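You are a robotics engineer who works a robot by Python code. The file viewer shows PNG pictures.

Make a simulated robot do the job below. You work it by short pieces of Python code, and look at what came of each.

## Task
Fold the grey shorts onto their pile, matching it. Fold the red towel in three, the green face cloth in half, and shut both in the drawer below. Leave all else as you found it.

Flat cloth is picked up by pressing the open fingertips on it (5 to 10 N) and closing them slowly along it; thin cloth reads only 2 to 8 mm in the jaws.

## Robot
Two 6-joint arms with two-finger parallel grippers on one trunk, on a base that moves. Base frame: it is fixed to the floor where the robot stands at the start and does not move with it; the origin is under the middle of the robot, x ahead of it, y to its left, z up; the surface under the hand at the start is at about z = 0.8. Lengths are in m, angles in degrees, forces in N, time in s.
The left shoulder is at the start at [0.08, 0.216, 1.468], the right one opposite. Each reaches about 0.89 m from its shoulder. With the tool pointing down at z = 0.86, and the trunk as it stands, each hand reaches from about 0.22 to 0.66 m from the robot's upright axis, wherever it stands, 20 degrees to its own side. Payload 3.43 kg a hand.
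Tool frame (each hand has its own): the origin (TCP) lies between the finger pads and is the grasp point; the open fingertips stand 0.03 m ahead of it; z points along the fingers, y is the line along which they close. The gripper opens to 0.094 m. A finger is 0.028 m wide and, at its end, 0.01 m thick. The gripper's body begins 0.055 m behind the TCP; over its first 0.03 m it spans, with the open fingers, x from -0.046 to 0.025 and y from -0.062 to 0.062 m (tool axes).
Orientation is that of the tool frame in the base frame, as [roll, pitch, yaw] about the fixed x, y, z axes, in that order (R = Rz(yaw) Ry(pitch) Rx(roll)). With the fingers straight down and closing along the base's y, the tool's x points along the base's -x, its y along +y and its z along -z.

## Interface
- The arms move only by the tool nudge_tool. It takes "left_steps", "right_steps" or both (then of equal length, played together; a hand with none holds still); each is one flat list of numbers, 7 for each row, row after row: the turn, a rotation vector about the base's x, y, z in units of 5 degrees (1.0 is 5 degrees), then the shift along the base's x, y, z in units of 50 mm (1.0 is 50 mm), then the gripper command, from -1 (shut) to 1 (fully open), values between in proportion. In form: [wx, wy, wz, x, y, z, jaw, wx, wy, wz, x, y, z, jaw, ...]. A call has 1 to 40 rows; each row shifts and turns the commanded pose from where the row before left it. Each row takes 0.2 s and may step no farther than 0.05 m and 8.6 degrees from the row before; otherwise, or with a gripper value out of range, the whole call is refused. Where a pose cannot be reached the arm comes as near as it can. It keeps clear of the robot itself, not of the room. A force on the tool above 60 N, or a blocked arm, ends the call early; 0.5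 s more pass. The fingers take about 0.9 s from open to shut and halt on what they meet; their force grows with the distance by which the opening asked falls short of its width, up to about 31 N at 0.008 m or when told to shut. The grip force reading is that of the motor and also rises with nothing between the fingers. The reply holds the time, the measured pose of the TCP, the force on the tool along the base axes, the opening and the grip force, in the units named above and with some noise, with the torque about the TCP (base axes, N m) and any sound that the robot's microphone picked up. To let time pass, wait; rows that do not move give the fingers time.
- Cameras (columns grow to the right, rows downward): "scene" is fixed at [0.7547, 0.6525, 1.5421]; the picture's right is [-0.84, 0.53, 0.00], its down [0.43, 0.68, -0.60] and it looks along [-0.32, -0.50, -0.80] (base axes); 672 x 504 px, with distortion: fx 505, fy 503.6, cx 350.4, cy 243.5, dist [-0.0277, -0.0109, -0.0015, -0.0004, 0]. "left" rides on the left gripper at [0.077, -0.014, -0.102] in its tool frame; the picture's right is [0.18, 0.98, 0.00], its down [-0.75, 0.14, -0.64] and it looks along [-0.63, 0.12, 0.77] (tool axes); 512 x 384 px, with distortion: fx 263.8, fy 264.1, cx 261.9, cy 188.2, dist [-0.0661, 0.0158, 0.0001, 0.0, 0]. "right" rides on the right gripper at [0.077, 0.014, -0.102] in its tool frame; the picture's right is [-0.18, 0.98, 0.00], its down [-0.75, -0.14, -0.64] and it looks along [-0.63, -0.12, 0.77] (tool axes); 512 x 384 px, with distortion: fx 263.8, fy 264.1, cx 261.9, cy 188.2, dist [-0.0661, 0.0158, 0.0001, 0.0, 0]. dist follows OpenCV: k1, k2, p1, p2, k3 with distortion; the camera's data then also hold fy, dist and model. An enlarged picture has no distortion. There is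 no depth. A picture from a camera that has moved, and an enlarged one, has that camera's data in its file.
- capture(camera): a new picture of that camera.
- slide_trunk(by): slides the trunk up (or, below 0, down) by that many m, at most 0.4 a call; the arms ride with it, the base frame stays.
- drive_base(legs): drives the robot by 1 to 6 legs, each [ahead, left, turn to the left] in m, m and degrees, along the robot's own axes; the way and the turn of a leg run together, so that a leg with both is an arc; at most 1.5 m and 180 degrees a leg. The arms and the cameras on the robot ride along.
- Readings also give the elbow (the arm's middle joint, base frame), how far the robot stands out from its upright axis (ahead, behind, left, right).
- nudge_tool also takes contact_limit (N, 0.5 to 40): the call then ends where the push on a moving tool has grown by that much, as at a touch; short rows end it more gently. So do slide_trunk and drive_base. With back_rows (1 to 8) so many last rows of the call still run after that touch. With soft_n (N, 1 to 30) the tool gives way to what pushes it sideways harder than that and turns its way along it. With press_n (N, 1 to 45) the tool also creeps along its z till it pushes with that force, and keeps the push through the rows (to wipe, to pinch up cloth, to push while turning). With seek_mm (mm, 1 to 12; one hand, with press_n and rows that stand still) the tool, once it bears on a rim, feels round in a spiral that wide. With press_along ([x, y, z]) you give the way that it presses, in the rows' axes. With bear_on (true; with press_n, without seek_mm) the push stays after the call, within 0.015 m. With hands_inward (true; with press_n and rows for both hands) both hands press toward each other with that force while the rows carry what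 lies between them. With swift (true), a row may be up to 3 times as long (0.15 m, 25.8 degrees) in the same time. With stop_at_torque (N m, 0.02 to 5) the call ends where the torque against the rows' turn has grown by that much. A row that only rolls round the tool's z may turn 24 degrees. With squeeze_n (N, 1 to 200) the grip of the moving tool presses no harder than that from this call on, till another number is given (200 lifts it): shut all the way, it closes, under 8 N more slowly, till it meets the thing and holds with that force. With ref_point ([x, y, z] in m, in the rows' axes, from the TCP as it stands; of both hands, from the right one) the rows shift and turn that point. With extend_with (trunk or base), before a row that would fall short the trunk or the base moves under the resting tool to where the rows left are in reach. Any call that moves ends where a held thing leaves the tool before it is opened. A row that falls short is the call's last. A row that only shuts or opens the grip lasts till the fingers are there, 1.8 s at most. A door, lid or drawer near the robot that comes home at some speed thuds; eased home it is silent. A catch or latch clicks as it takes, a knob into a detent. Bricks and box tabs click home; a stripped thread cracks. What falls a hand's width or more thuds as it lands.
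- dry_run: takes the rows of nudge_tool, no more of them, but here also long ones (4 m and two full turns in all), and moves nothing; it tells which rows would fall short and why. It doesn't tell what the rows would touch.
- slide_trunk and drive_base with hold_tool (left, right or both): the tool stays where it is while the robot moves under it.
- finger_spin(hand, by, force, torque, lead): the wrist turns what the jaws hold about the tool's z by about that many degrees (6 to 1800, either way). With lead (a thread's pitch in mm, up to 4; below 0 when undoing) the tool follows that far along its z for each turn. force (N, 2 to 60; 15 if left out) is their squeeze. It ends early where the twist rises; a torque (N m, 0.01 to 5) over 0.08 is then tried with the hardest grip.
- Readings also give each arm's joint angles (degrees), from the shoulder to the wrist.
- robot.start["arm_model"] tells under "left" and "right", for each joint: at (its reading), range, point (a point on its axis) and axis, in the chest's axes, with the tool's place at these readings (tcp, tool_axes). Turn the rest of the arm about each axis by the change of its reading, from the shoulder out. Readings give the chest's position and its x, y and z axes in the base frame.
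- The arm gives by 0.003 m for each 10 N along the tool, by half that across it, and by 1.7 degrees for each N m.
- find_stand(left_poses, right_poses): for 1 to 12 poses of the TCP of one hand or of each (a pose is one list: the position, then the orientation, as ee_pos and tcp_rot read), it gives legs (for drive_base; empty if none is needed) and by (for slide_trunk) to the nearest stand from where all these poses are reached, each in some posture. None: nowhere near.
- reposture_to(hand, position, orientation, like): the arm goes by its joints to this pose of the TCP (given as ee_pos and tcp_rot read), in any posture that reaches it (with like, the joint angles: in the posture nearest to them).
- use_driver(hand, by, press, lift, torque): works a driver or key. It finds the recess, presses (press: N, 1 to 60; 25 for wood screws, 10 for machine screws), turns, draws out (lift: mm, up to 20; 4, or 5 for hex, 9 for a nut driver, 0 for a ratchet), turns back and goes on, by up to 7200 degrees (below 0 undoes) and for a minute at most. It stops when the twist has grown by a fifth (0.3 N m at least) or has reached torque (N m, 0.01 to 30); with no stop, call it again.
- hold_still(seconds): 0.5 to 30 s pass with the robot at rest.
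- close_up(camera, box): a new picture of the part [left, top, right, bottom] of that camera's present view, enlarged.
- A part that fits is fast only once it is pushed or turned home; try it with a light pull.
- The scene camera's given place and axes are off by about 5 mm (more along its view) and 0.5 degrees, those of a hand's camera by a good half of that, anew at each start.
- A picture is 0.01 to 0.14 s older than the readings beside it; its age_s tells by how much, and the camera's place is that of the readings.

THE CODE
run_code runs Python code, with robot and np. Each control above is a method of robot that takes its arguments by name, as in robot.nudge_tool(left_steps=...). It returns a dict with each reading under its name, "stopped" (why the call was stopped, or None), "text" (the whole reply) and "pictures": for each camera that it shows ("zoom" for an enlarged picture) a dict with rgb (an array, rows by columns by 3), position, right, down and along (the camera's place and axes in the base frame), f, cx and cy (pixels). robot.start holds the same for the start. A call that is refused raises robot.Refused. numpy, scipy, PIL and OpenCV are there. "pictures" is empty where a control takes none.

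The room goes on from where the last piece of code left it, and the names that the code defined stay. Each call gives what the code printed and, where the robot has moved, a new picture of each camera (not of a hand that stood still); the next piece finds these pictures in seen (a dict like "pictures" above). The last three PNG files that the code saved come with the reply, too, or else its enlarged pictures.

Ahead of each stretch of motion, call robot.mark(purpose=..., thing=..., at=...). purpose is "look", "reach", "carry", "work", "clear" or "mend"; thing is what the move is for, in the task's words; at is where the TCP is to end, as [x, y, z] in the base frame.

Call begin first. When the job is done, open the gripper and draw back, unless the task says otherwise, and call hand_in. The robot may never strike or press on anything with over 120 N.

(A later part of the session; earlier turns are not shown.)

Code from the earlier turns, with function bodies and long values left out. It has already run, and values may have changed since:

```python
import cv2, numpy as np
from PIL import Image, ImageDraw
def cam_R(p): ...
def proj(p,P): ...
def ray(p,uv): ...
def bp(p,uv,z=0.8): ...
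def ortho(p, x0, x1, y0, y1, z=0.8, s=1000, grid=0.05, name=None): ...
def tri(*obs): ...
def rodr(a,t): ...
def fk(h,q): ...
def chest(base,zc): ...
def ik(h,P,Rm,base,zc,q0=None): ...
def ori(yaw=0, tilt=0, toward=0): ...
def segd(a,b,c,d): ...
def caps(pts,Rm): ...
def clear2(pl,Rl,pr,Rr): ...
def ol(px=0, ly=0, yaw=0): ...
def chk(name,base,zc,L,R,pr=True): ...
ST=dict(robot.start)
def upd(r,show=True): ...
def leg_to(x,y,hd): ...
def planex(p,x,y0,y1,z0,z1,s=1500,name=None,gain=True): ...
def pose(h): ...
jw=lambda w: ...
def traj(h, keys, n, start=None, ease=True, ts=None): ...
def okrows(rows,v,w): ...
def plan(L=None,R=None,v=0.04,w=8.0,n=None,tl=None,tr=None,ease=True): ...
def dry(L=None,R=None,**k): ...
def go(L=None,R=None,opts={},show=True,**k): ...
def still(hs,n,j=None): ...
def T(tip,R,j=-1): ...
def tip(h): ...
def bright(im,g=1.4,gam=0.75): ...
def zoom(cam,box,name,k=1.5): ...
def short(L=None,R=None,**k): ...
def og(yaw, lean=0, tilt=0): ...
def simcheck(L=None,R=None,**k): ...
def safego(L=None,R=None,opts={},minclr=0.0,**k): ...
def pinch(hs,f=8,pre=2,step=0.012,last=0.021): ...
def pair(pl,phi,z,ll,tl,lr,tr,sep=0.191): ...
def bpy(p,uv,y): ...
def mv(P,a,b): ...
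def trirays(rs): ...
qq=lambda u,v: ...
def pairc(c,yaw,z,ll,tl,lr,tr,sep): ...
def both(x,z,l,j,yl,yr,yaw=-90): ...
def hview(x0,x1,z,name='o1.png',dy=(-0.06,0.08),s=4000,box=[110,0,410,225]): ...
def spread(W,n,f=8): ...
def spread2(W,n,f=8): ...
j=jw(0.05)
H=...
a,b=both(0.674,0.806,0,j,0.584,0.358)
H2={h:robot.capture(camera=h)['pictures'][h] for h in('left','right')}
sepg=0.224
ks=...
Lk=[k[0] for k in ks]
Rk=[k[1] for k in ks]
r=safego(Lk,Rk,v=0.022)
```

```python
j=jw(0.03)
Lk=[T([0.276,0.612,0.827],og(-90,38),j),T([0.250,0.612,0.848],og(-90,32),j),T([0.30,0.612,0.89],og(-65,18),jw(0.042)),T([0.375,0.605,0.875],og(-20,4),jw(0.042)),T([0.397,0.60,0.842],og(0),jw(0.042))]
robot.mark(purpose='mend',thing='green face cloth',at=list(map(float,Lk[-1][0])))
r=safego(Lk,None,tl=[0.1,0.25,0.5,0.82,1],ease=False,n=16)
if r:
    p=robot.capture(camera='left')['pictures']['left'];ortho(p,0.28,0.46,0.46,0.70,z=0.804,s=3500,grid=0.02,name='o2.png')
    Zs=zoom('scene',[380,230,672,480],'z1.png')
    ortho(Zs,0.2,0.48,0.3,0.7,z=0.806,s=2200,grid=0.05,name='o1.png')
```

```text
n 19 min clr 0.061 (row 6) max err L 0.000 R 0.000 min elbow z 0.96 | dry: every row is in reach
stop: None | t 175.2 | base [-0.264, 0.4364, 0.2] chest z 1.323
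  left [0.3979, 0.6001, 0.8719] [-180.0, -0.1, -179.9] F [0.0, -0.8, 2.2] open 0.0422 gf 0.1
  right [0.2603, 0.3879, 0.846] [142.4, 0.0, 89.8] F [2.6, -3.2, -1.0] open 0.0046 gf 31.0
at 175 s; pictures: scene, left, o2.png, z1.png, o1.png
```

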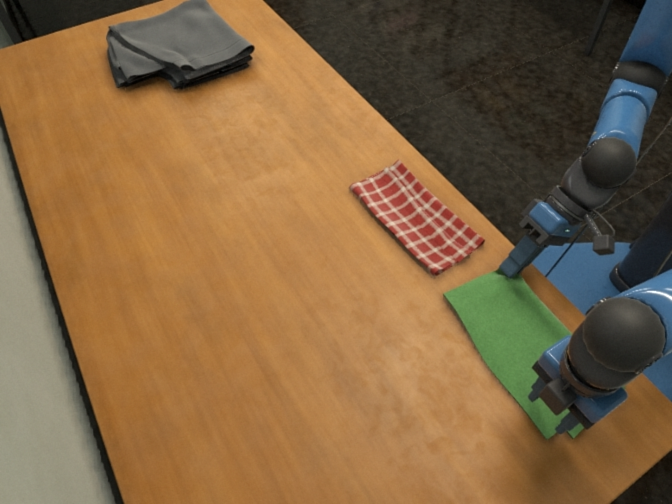

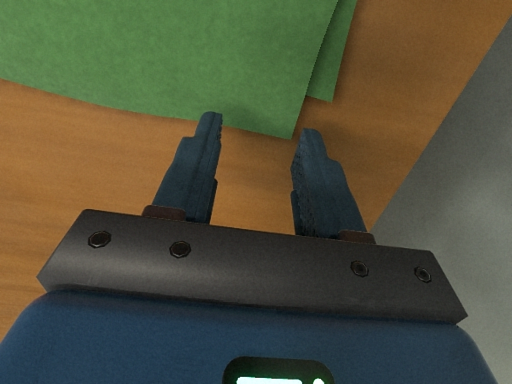

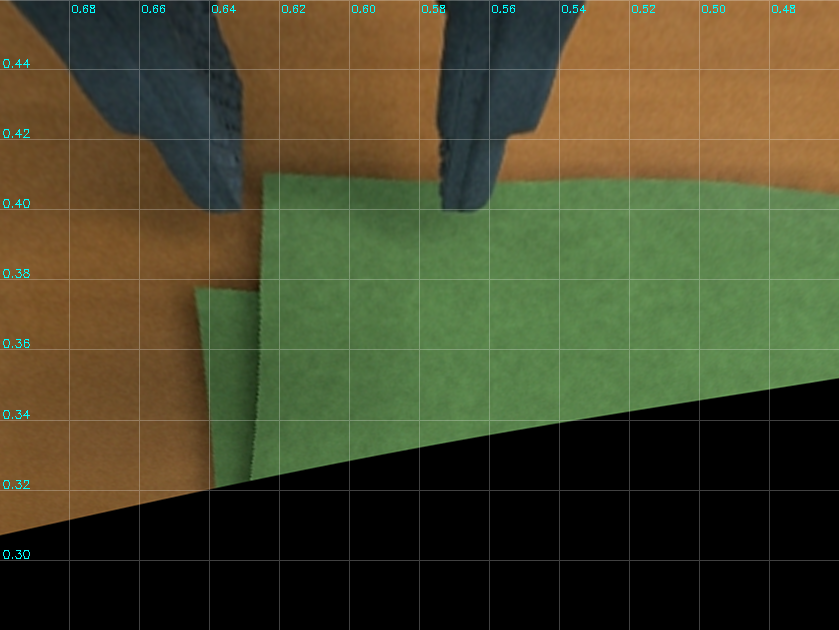

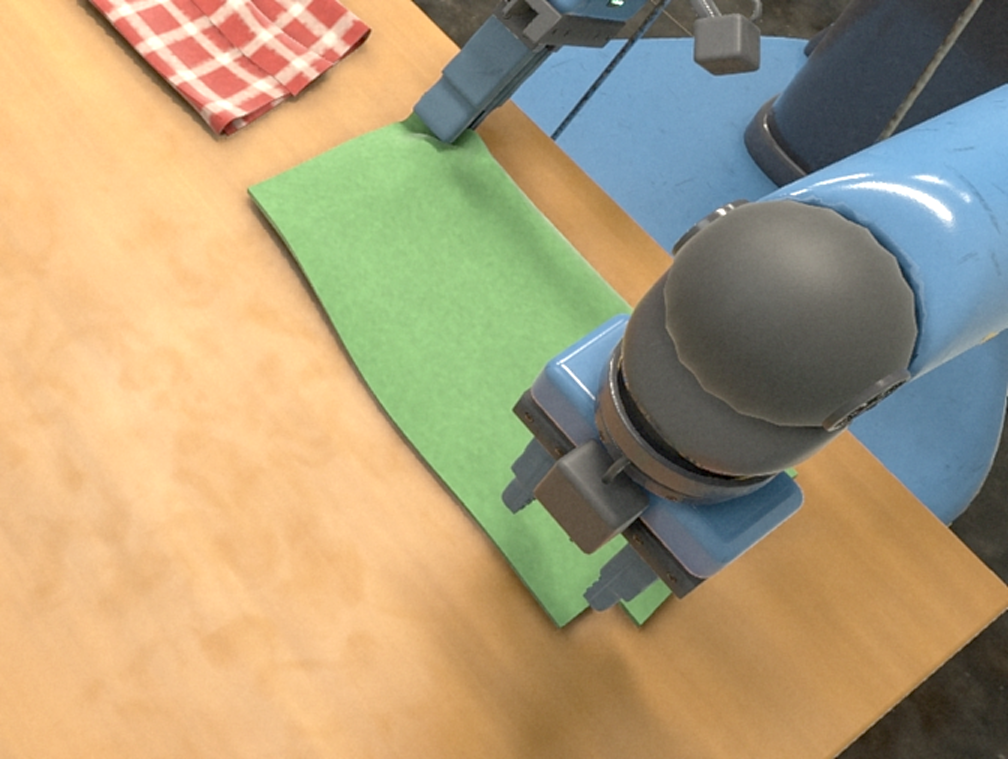

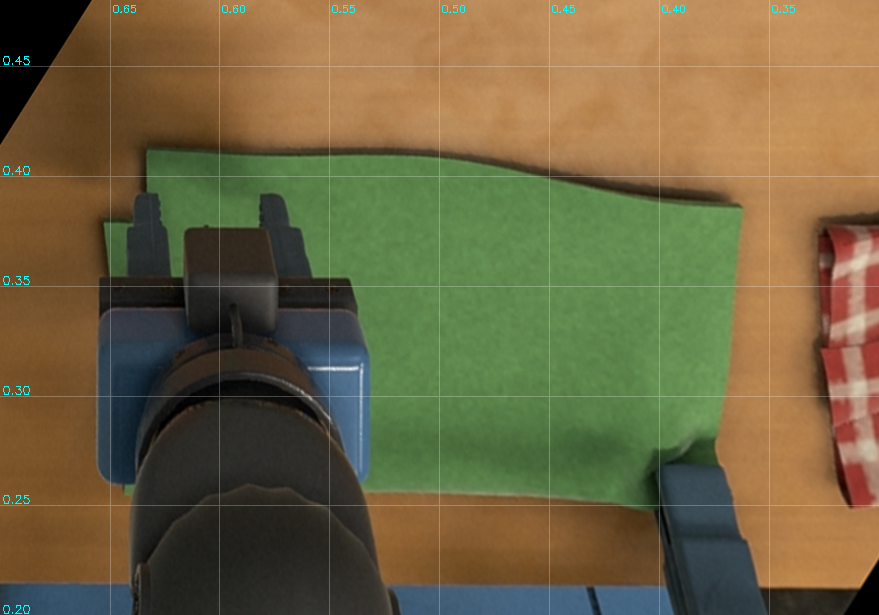

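```python
j=jw(0.05)
robot.mark(purpose='mend',thing='green face cloth',at=[0.364,0.587,0.843])
go([T([0.396,0.589,0.806],og(0),j)],None,n=3)
r=pinch(['left'],f=7,pre=5,step=0.01);print(tip('left'))
zoom('left',[150,30,380,200],'z2.png')
if ST['left_opening']>0.003:
    Lk=[T([0.386,0.588,0.848],og(0,0,-8)),T([0.352,0.587,0.890],og(0,0,-14)),T([0.330,0.586,0.885],og(0,0,-14)),T([0.350,0.586,0.853],og(0,0,-8)),T([0.363,0.586,0.813],og(0))]
    r=safego(Lk,None,v=0.022)
    Zs=zoom('scene',[380,230,672,480],'z1.png')
    p=robot.capture(camera='left')['pictures']['left'];ortho(p,0.24,0.44,0.46,0.70,z=0.806,s=3500,grid=0.02,name='o2.png')
```

```text
stop: None | t 176.2 | base [-0.264, 0.4364, 0.2] chest z 1.323
  left [0.3956, 0.5889, 0.8365] [-180.0, -0.1, -179.9] F [0.5, -1.4, 3.2] open 0.0502 gf 0.2
  right [0.2603, 0.3879, 0.846] [142.4, 0.0, 89.8] F [2.6, -3.2, -1.0] open 0.0046 gf 31.2
stop: None | t 179.6 | base [-0.264, 0.4364, 0.2] chest z 1.323
  left [0.3961, 0.5889, 0.8341] [180.0, -0.3, 180.0] F [-0.3, -2.2, 6.2] open 0.0098 gf 29.4
  right [0.2597, 0.3879, 0.8462] [142.3, 0.0, 89.8] F [3.0, -2.8, -1.3] open 0.0046 gf 30.9
[0.39594292 0.5889     0.80410041]
n 14 min clr 0.092 (row 14) max err L 0.014 R 0.000 min elbow z 0.96 | dry: left hand would fall short: row 7, 8 (row 7: joint 5 at its end (1 is at the shoulder); short by 0.003 m and 0.0 degrees; another posture of the arm reaches the last pose; with extend_with the robot l
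NOT MOVED
at 180 s; pictures: scene, left, z2.png, z1.png, o2.png
```

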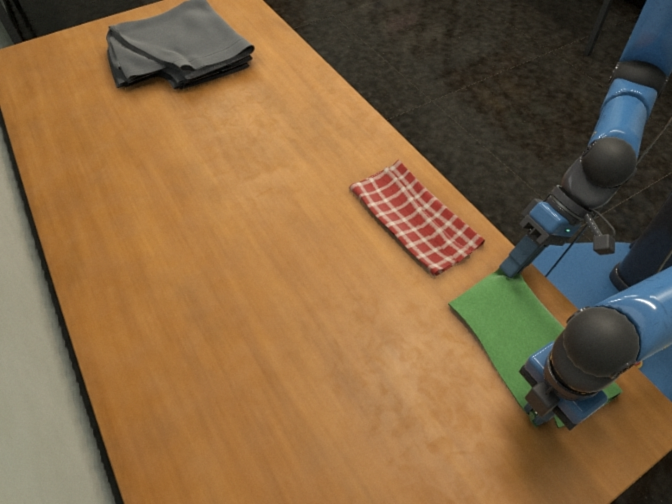

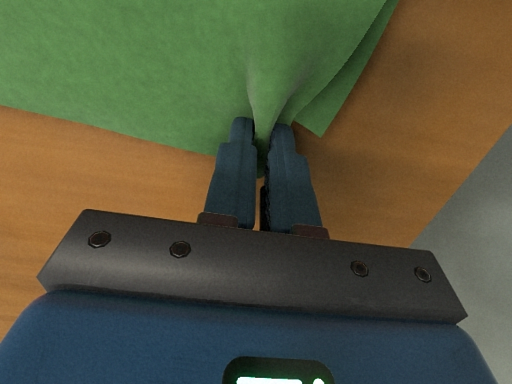

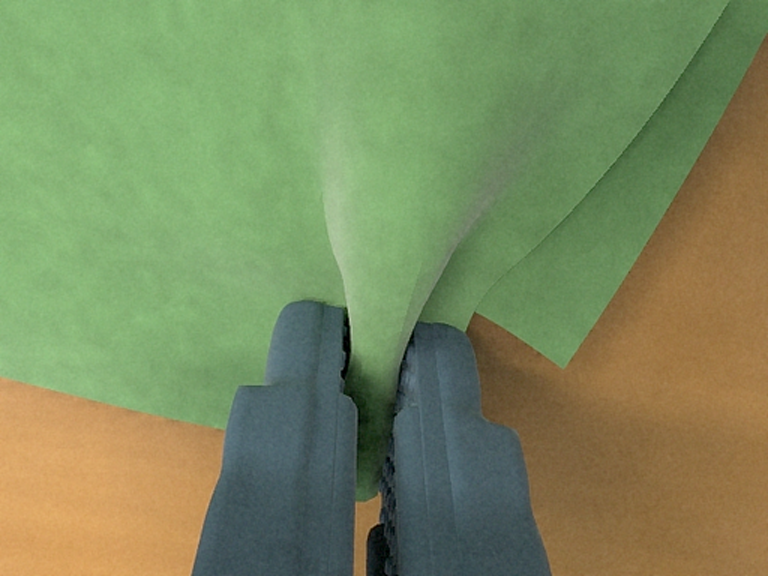

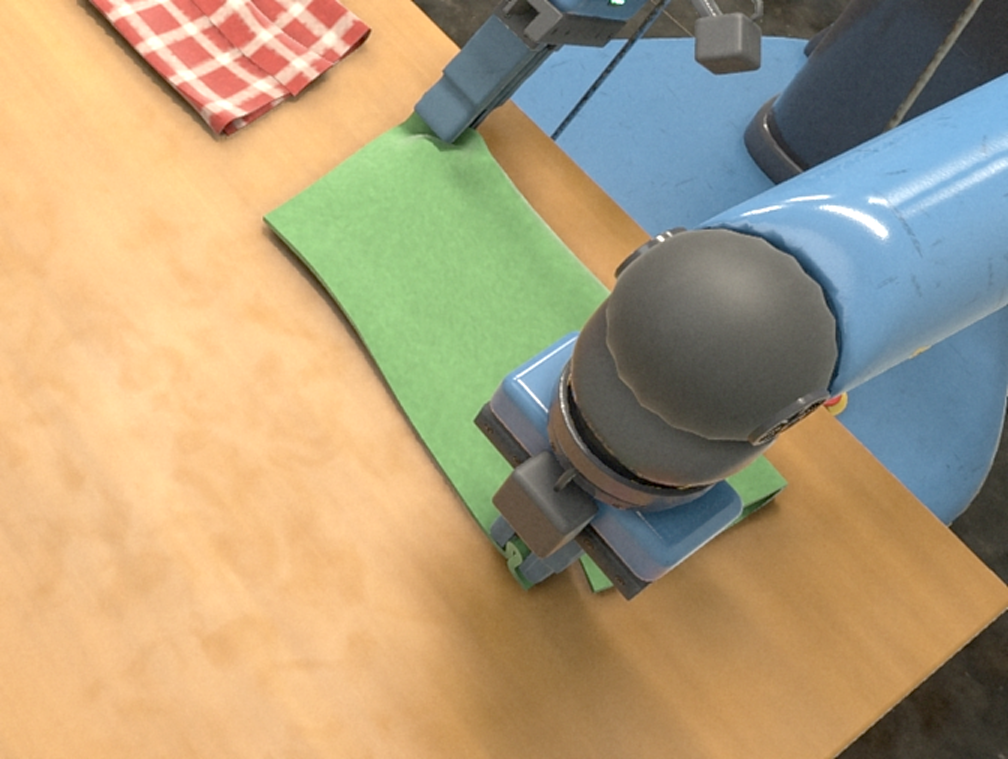

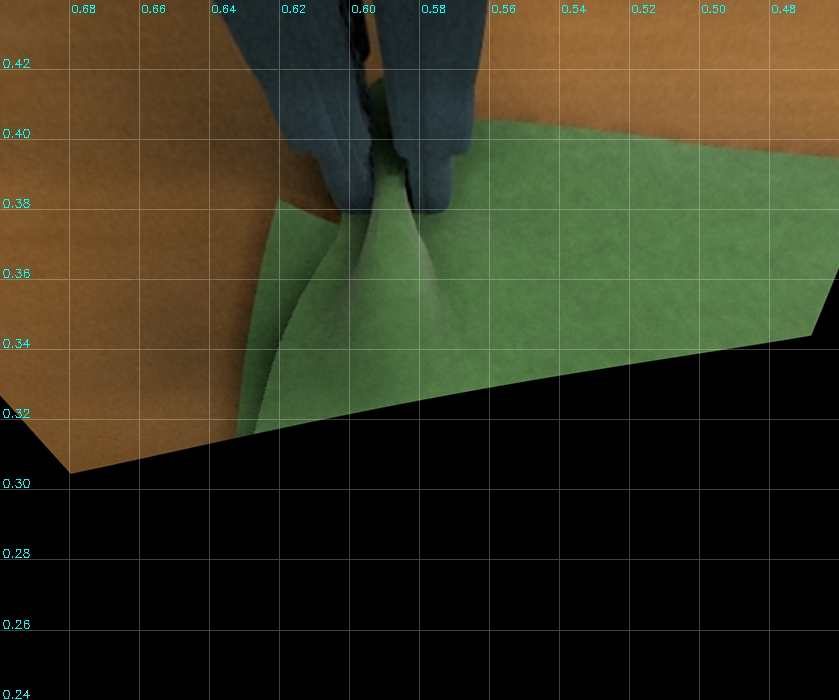

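```python
robot.mark(purpose='mend',thing='green face cloth',at=[0.34,0.588,0.91])
Lk=[T([0.386,0.589,0.845],og(0,0,0)),T([0.358,0.589,0.880],og(0,0,0)),T([0.338,0.589,0.878],og(0,0,0))]
r=safego(Lk,None,v=0.022)
Zs=zoom('scene',[380,230,672,480],'z1.png')
p=robot.capture(camera='left')['pictures']['left'];ortho(p,0.22,0.44,0.46,0.70,z=0.804,s=3500,grid=0.02,name='o2.png');
```

```text
n 8 min clr 0.103 (row 8) max err L 0.000 R 0.000 min elbow z 0.96 | dry: every row is in reach
stop: None | t 181.7 | base [-0.264, 0.4364, 0.2] chest z 1.323
  left [0.3368, 0.5891, 0.9056] [-179.7, 0.1, -180.0] F [2.0, -1.4, 2.5] open 0.0096 gf 28.8
  right [0.2599, 0.3878, 0.846] [142.4, 0.0, 89.8] F [2.3, -3.1, -0.8] open 0.0046 gf 30.9
at 182 s; pictures: scene, left, z1.png, o2.png
```

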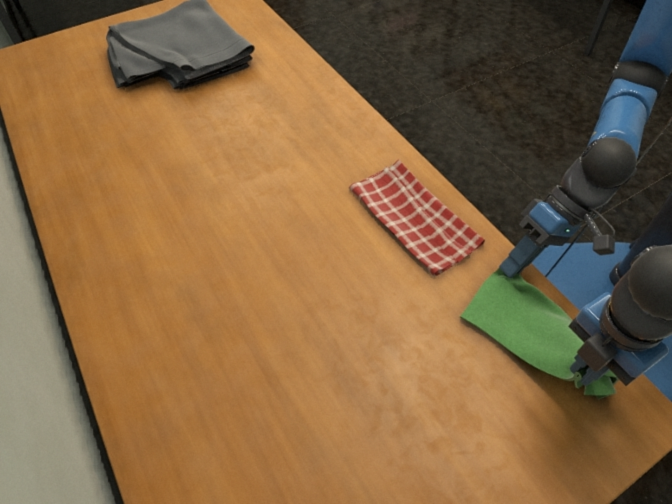

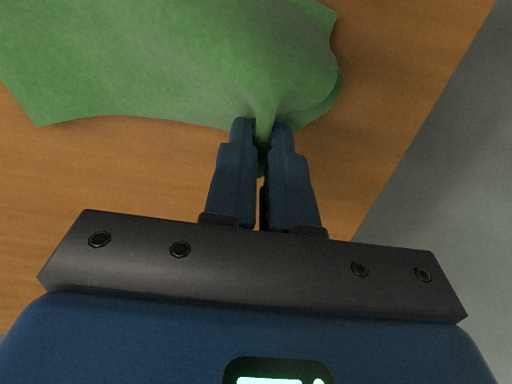

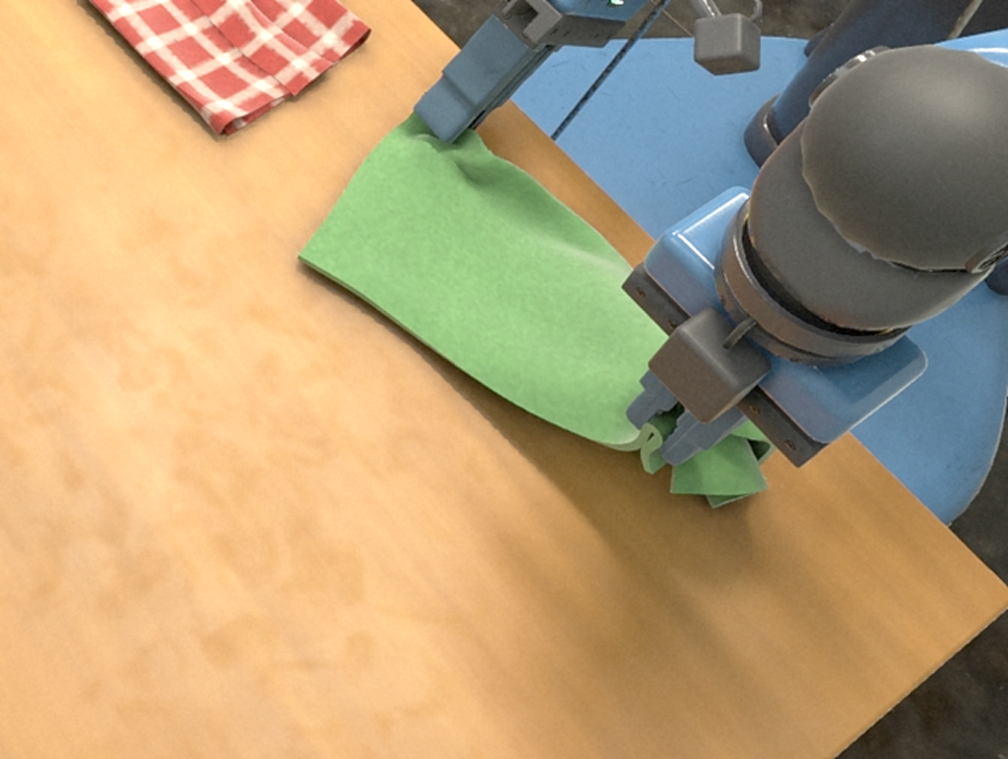

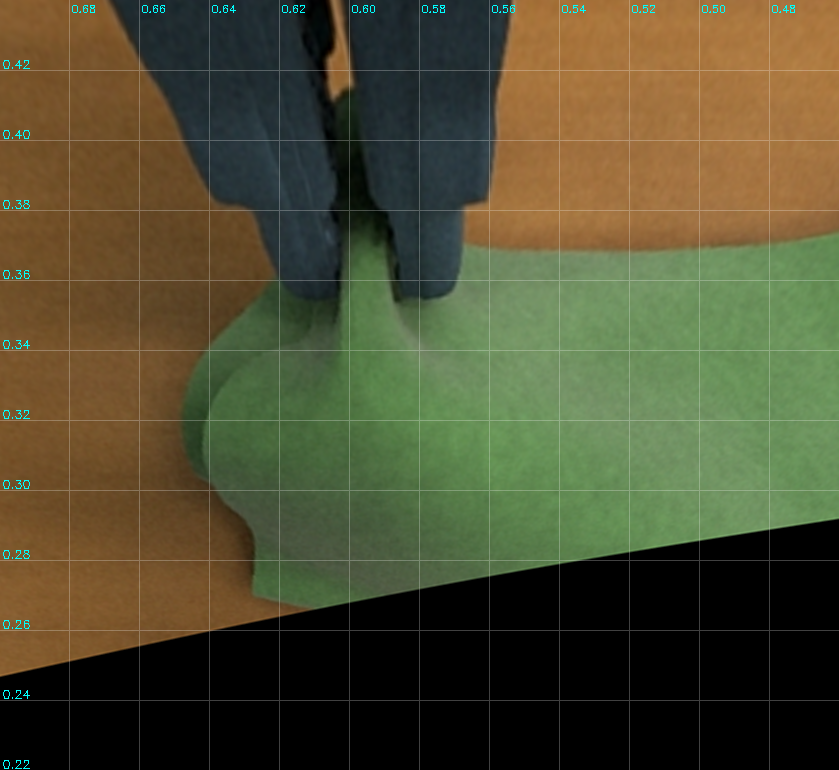

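```python
robot.mark(purpose='mend',thing='green face cloth',at=[0.398,0.589,0.836])
Lk=[T([0.378,0.589,0.855],og(0)),T([0.399,0.589,0.825],og(0)),T([0.399,0.589,0.8055],og(0))]
r=safego(Lk,None,v=0.022)
j=jw(0.05)
go([T([0.399,0.589,0.8055],og(0),jw(0.03)),T([0.399,0.589,0.8055],og(0),j),T([0.405,0.589,0.835],og(0),j)],None,n=5,tl=[0.2,0.4,1],ease=False)
Zs=zoom('scene',[380,230,672,480],'z1.png')
p=robot.capture(camera='left')['pictures']['left'];ortho(p,0.28,0.46,0.46,0.70,z=0.804,s=3500,grid=0.02,name='o2.png')
ortho(Zs,0.2,0.48,0.3,0.7,z=0.806,s=2200,grid=0.05,name='o1.png');
```

```text
n 7 min clr 0.104 (row 1) max err L 0.000 R 0.000 min elbow z 0.96 | dry: every row is in reach
stop: None | t 183.7 | base [-0.264, 0.4364, 0.2] chest z 1.3231
  left [0.3993, 0.5889, 0.8361] [179.9, 0.1, -180.0] F [-0.2, -0.3, 4.3] open 0.0096 gf 28.9
  right [0.2599, 0.3879, 0.846] [142.4, 0.0, 89.8] F [2.7, -2.8, -1.1] open 0.0046 gf 31.7
stop: None | t 185.4 | base [-0.264, 0.4364, 0.2] chest z 1.323
  left [0.4051, 0.5888, 0.8642] [179.9, 0.1, -180.0] F [-1.0, 1.4, -0.7] open 0.0494 gf 0.2
  right [0.26, 0.3878, 0.8459] [142.4, 0.0, 89.8] F [2.5, -3.1, -1.1] open 0.0046 gf 31.6
at 185 s; pictures: scene, left, z1.png, o2.png, o1.png
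```

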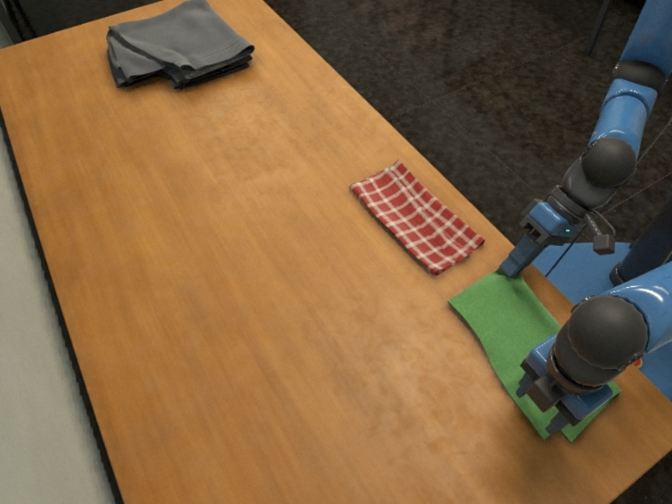

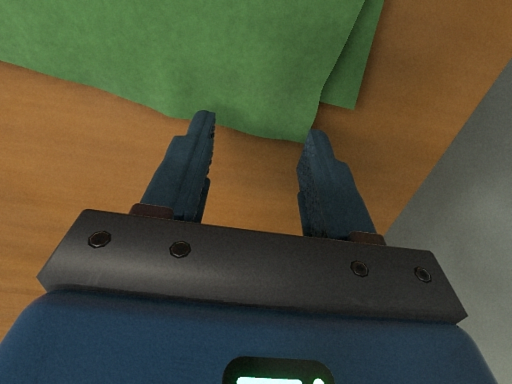

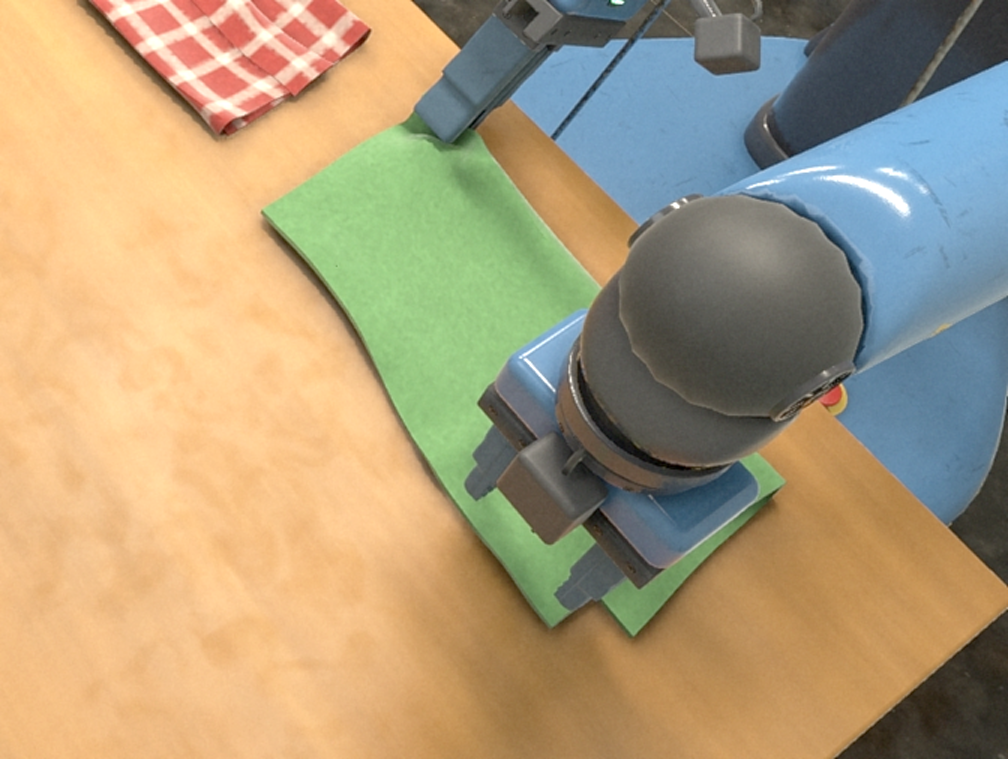

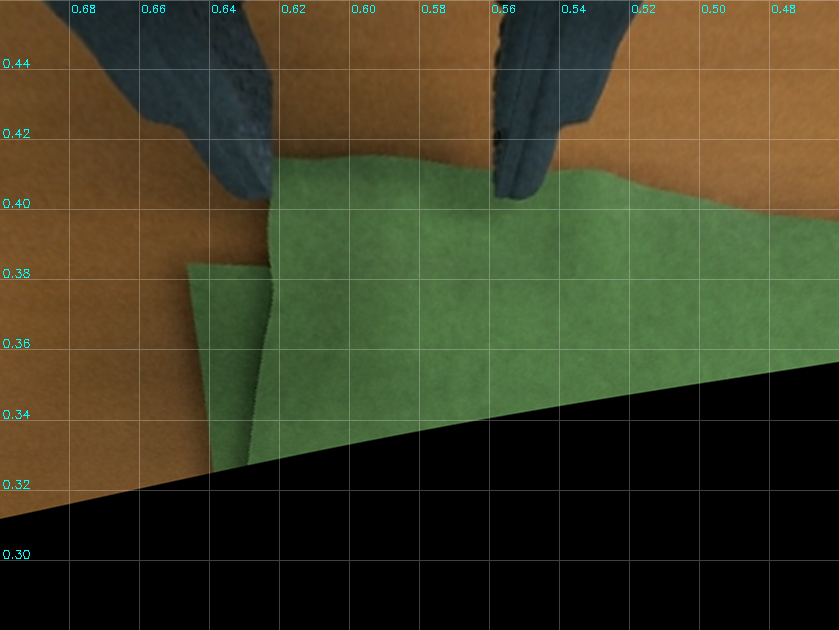

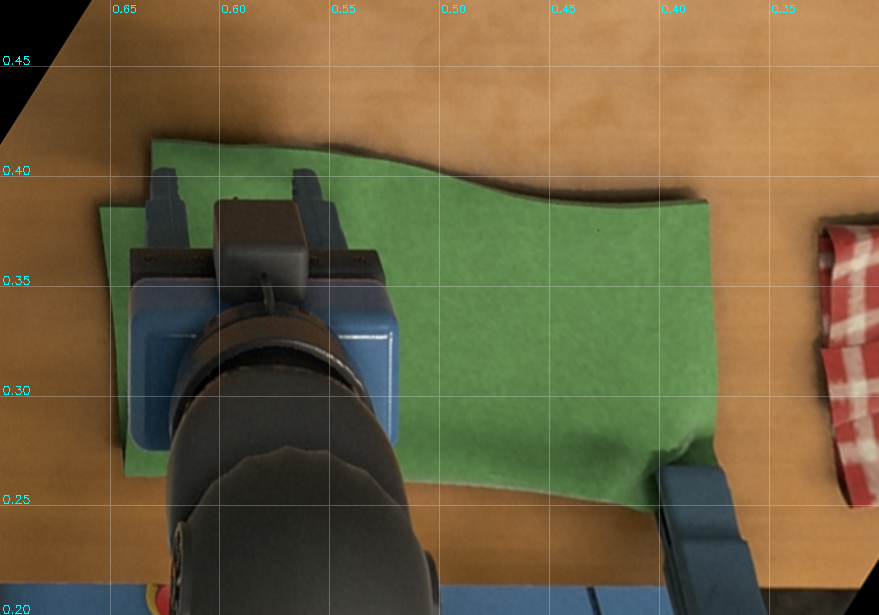

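```python
robot.mark(purpose='mend',thing='green face cloth',at=[0.415,0.587,0.834])
go([T([0.415,0.587,0.806],og(0),j)],None,n=3)
r=pinch(['left'],f=7,pre=5,step=0.01);print(tip('left'))
zoom('left',[150,30,380,200],'z2.png')
p=robot.capture(camera='left')['pictures']['left'];ortho(p,0.28,0.46,0.46,0.70,z=0.804,s=3500,grid=0.02,name='o2.png');
```

```text
stop: None | t 186.5 | base [-0.264, 0.4364, 0.2] chest z 1.323
  left [0.4145, 0.5877, 0.836] [179.9, 0.1, -180.0] F [0.1, 0.2, 1.2] open 0.0494 gf 0.0
  right [0.26, 0.3878, 0.8459] [142.4, 0.0, 89.8] F [2.5, -3.1, -1.0] open 0.0046 gf 30.7
stop: None | t 189.8 | base [-0.264, 0.4364, 0.2] chest z 1.323
  left [0.4156, 0.5873, 0.8329] [-179.8, -0.4, 179.9] F [-0.1, 0.7, 7.1] open 0.0089 gf 27.1
  right [0.2596, 0.3877, 0.8462] [142.3, 0.0, 89.8] F [2.8, -2.7, -1.1] open 0.0046 gf 30.8
[0.41539038 0.58719565 0.80290091]
at 190 s; pictures: scene, left, z2.png, o2.png
```

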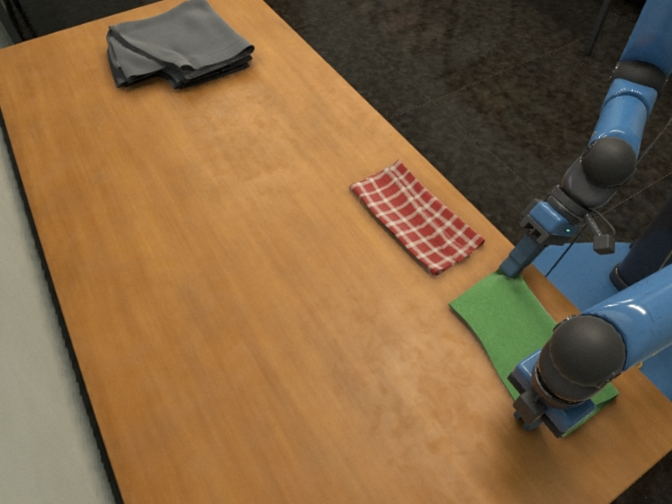

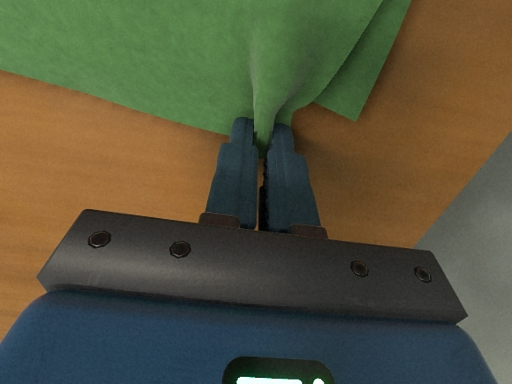

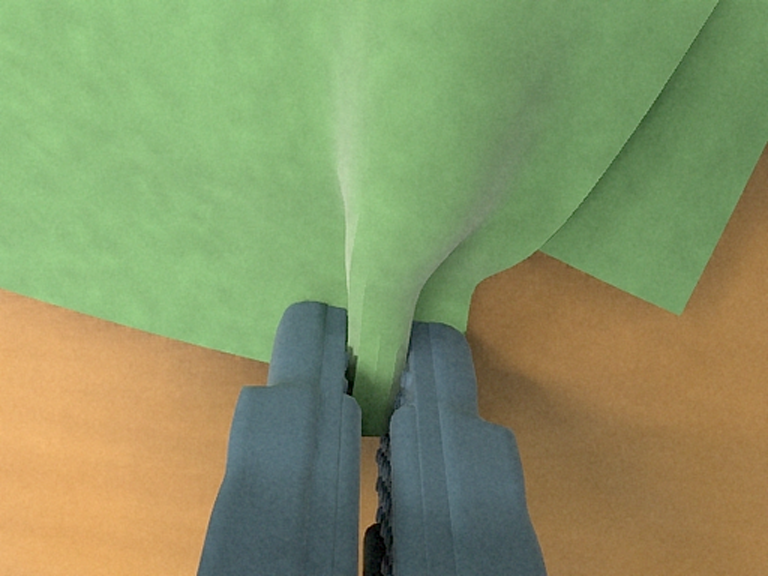

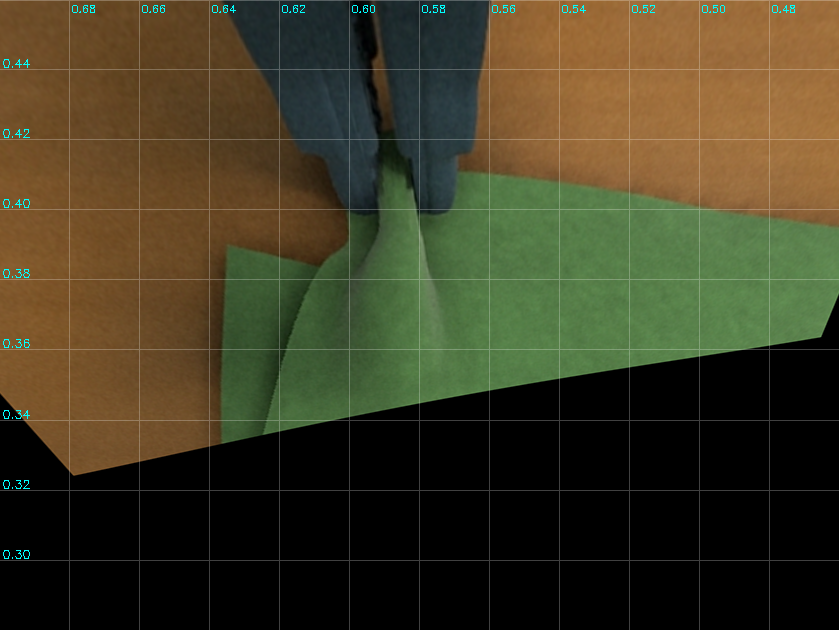

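```python
robot.mark(purpose='mend',thing='green face cloth',at=[0.35,0.588,0.91])
Lk=[T([0.406,0.587,0.845],og(0)),T([0.376,0.588,0.884],og(0)),T([0.352,0.589,0.882],og(0))]
r=safego(Lk,None,v=0.022)
Zs=zoom('scene',[380,230,672,480],'z1.png')
p=robot.capture(camera='left')['pictures']['left'];ortho(p,0.22,0.44,0.46,0.70,z=0.804,s=3500,grid=0.02,name='o2.png')
ortho(Zs,0.2,0.48,0.3,0.7,z=0.803,s=2200,grid=0.05,name='o1.png');
```

```text
n 8 min clr 0.111 (row 8) max err L 0.000 R 0.000 min elbow z 0.96 | dry: every row is in reach
stop: None | t 191.9 | base [-0.264, 0.4364, 0.2] chest z 1.323
  left [0.3508, 0.5894, 0.9088] [-180.0, 0.3, 179.9] F [0.9, -1.5, 0.9] open 0.0084 gf 26.3
  right [0.26, 0.3878, 0.846] [142.4, 0.0, 89.8] F [2.8, -2.0, -0.4] open 0.0046 gf 31.0
at 192 s; pictures: scene, left, z1.png, o2.png, o1.png
```

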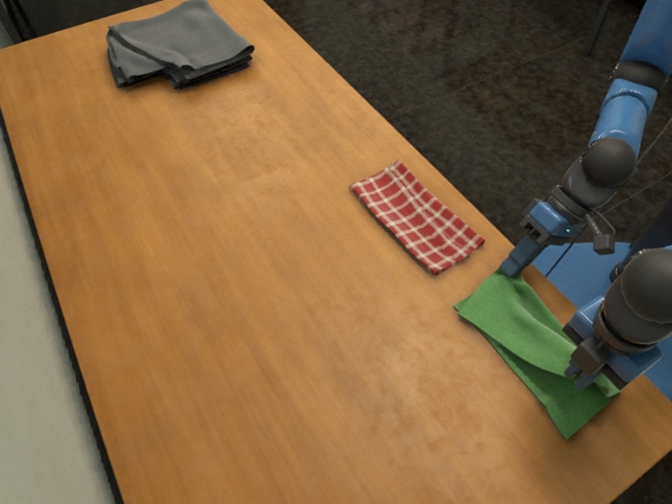

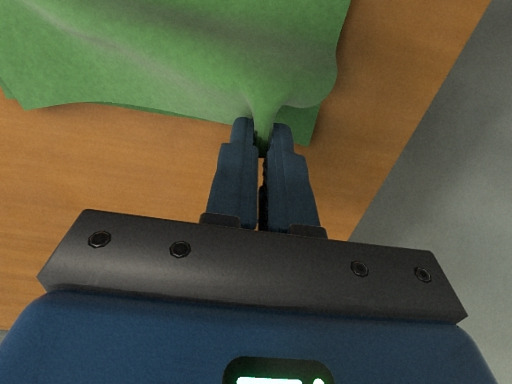

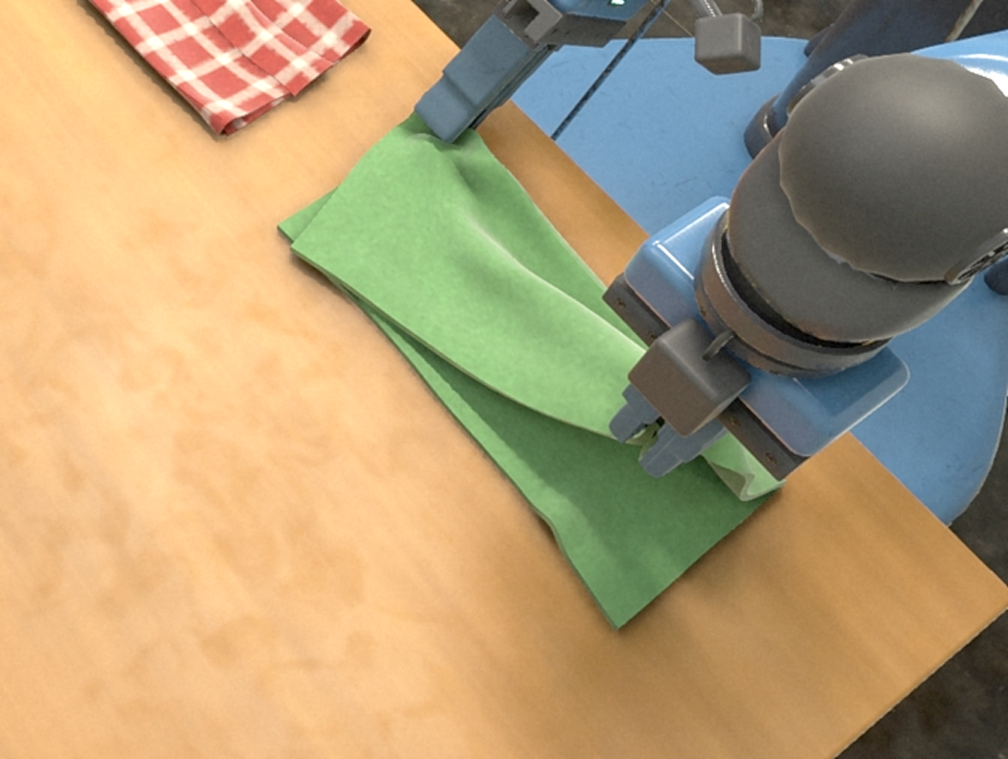

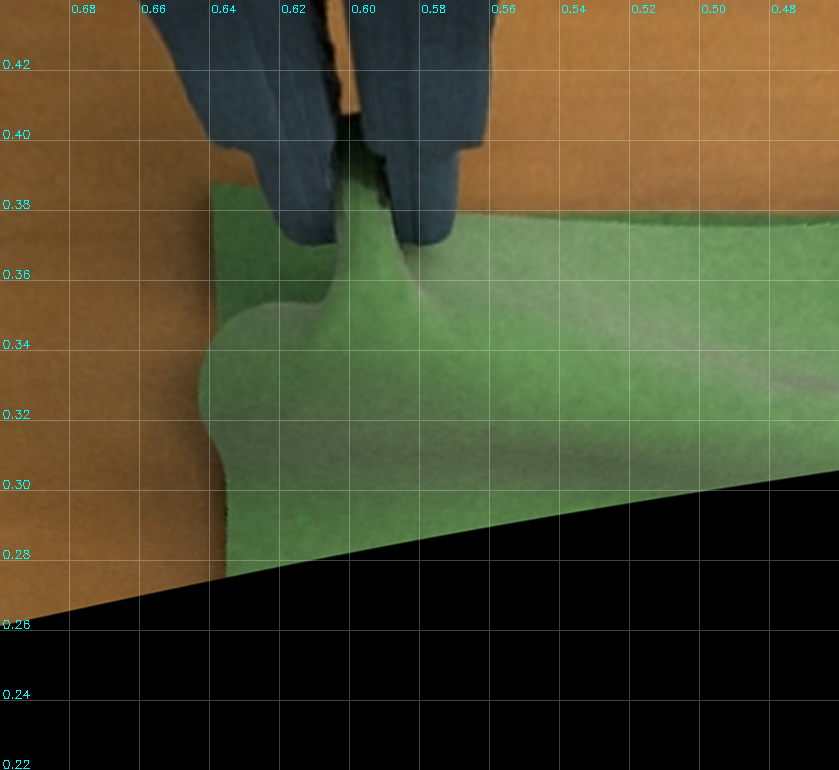

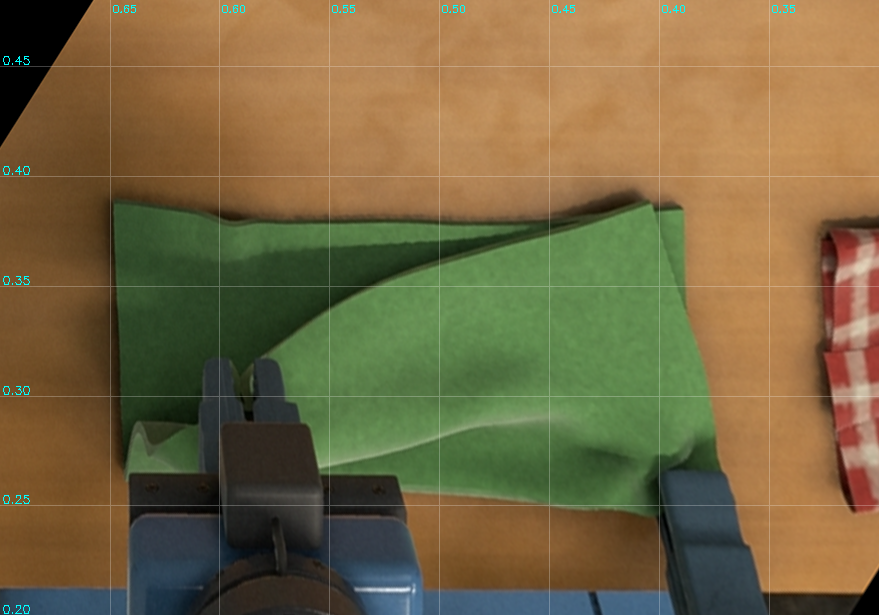

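```python
robot.mark(purpose='mend',thing='green face cloth',at=[0.29,0.575,0.955])
Lk=[T([0.325,0.580,0.912],og(0,0,7)),T([0.290,0.572,0.928],og(0,0,14))]
r=safego(Lk,None,v=0.02)
Zs=zoom('scene',[380,230,672,480],'z1.png')
zoom('right',[100,0,400,225],'z2.png')
ortho(Zs,0.2,0.48,0.3,0.7,z=0.803,s=2200,grid=0.05,name='o1.png');
```

```text
n 6 min clr 0.080 (row 6) max err L 0.000 R 0.000 min elbow z 0.96 | dry: every row is in reach
stop: None | t 193.6 | base [-0.264, 0.4364, 0.2] chest z 1.323
  left [0.2826, 0.5719, 0.9565] [-180.0, 13.8, -179.8] F [1.5, -1.0, 0.0] open 0.0084 gf 26.4
  right [0.26, 0.3879, 0.8459] [142.4, 0.0, 89.8] F [2.9, -2.1, -0.3] open 0.0046 gf 31.0
at 194 s; pictures: scene, left, z1.png, z2.png, o1.png
```

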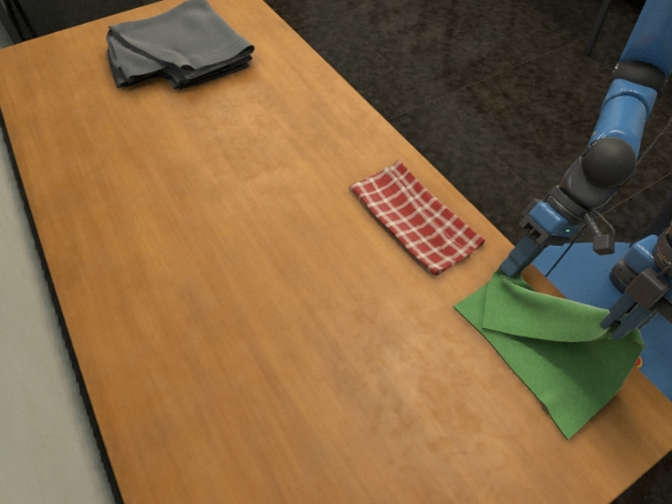

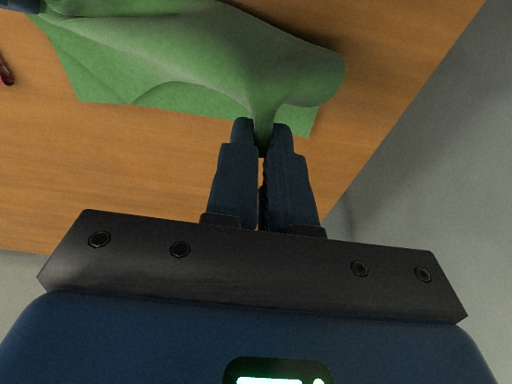

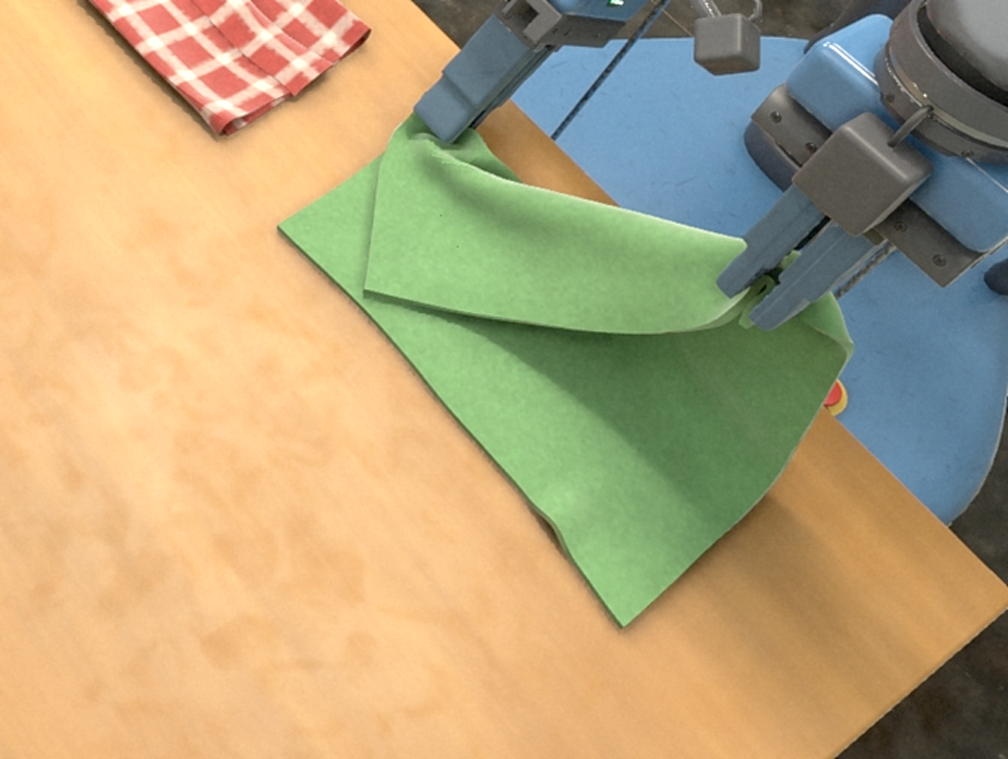

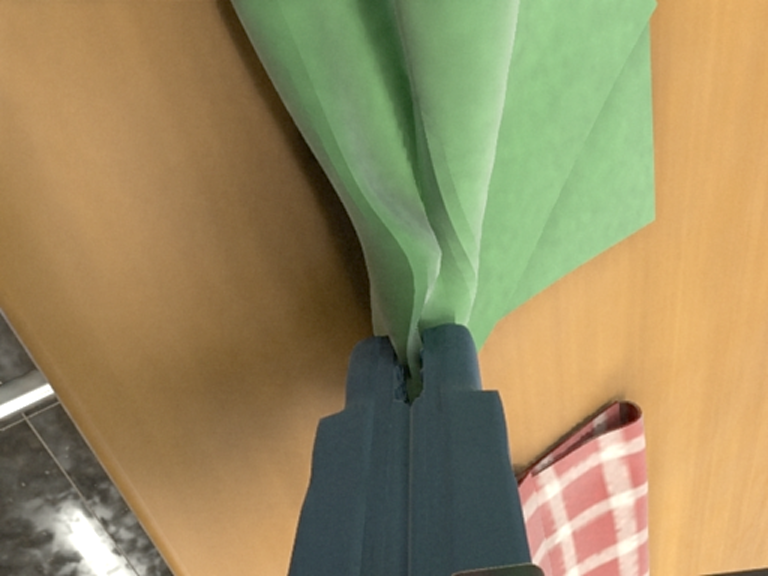

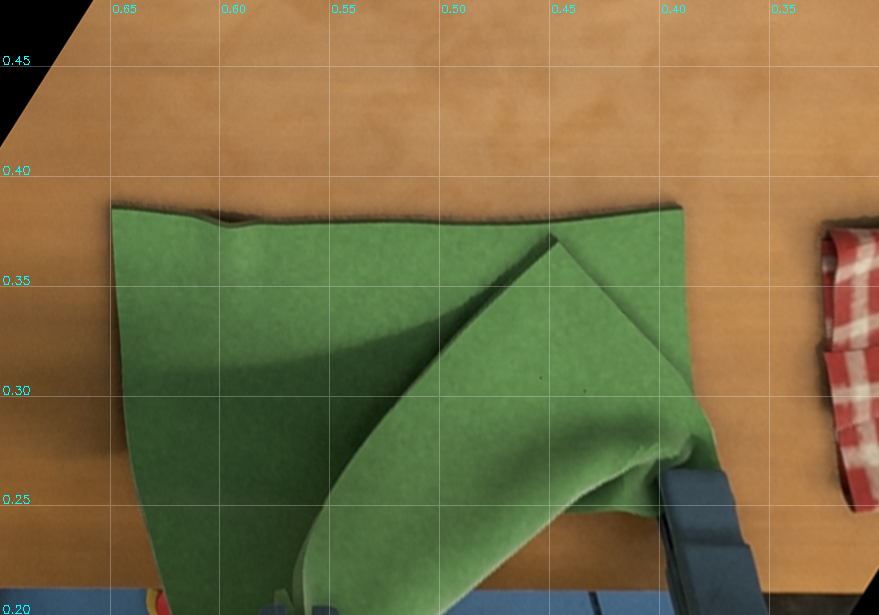

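```python
robot.mark(purpose='mend',thing='green face cloth',at=[0.387,0.598,0.843])
Lk=[T([0.330,0.560,0.898],og(0,0,6)),T([0.368,0.556,0.856],og(0)),T([0.386,0.564,0.826],og(0)),T([0.386,0.592,0.814],og(0))]
r=safego(Lk,None,v=0.018)
Zs=zoom('scene',[380,230,672,480],'z1.png')
p=robot.capture(camera='left')['pictures']['left'];ortho(p,0.26,0.44,0.46,0.70,z=0.804,s=3500,grid=0.02,name='o2.png')
ortho(Zs,0.2,0.48,0.3,0.7,z=0.805,s=2200,grid=0.05,name='o1.png');
```

```text
n 16 min clr 0.079 (row 1) max err L 0.000 R 0.000 min elbow z 0.96 | dry: every row is in reach
stop: None | t 197.5 | base [-0.264, 0.4364, 0.2] chest z 1.323
  left [0.3864, 0.5917, 0.844] [180.0, 0.3, 179.8] F [-0.7, -2.5, 2.6] open 0.0084 gf 26.3
  right [0.26, 0.3879, 0.8459] [142.4, 0.0, 89.8] F [2.8, -2.0, -0.3] open 0.0046 gf 31.0
at 198 s; pictures: scene, left, z1.png, o2.png, o1.png
```

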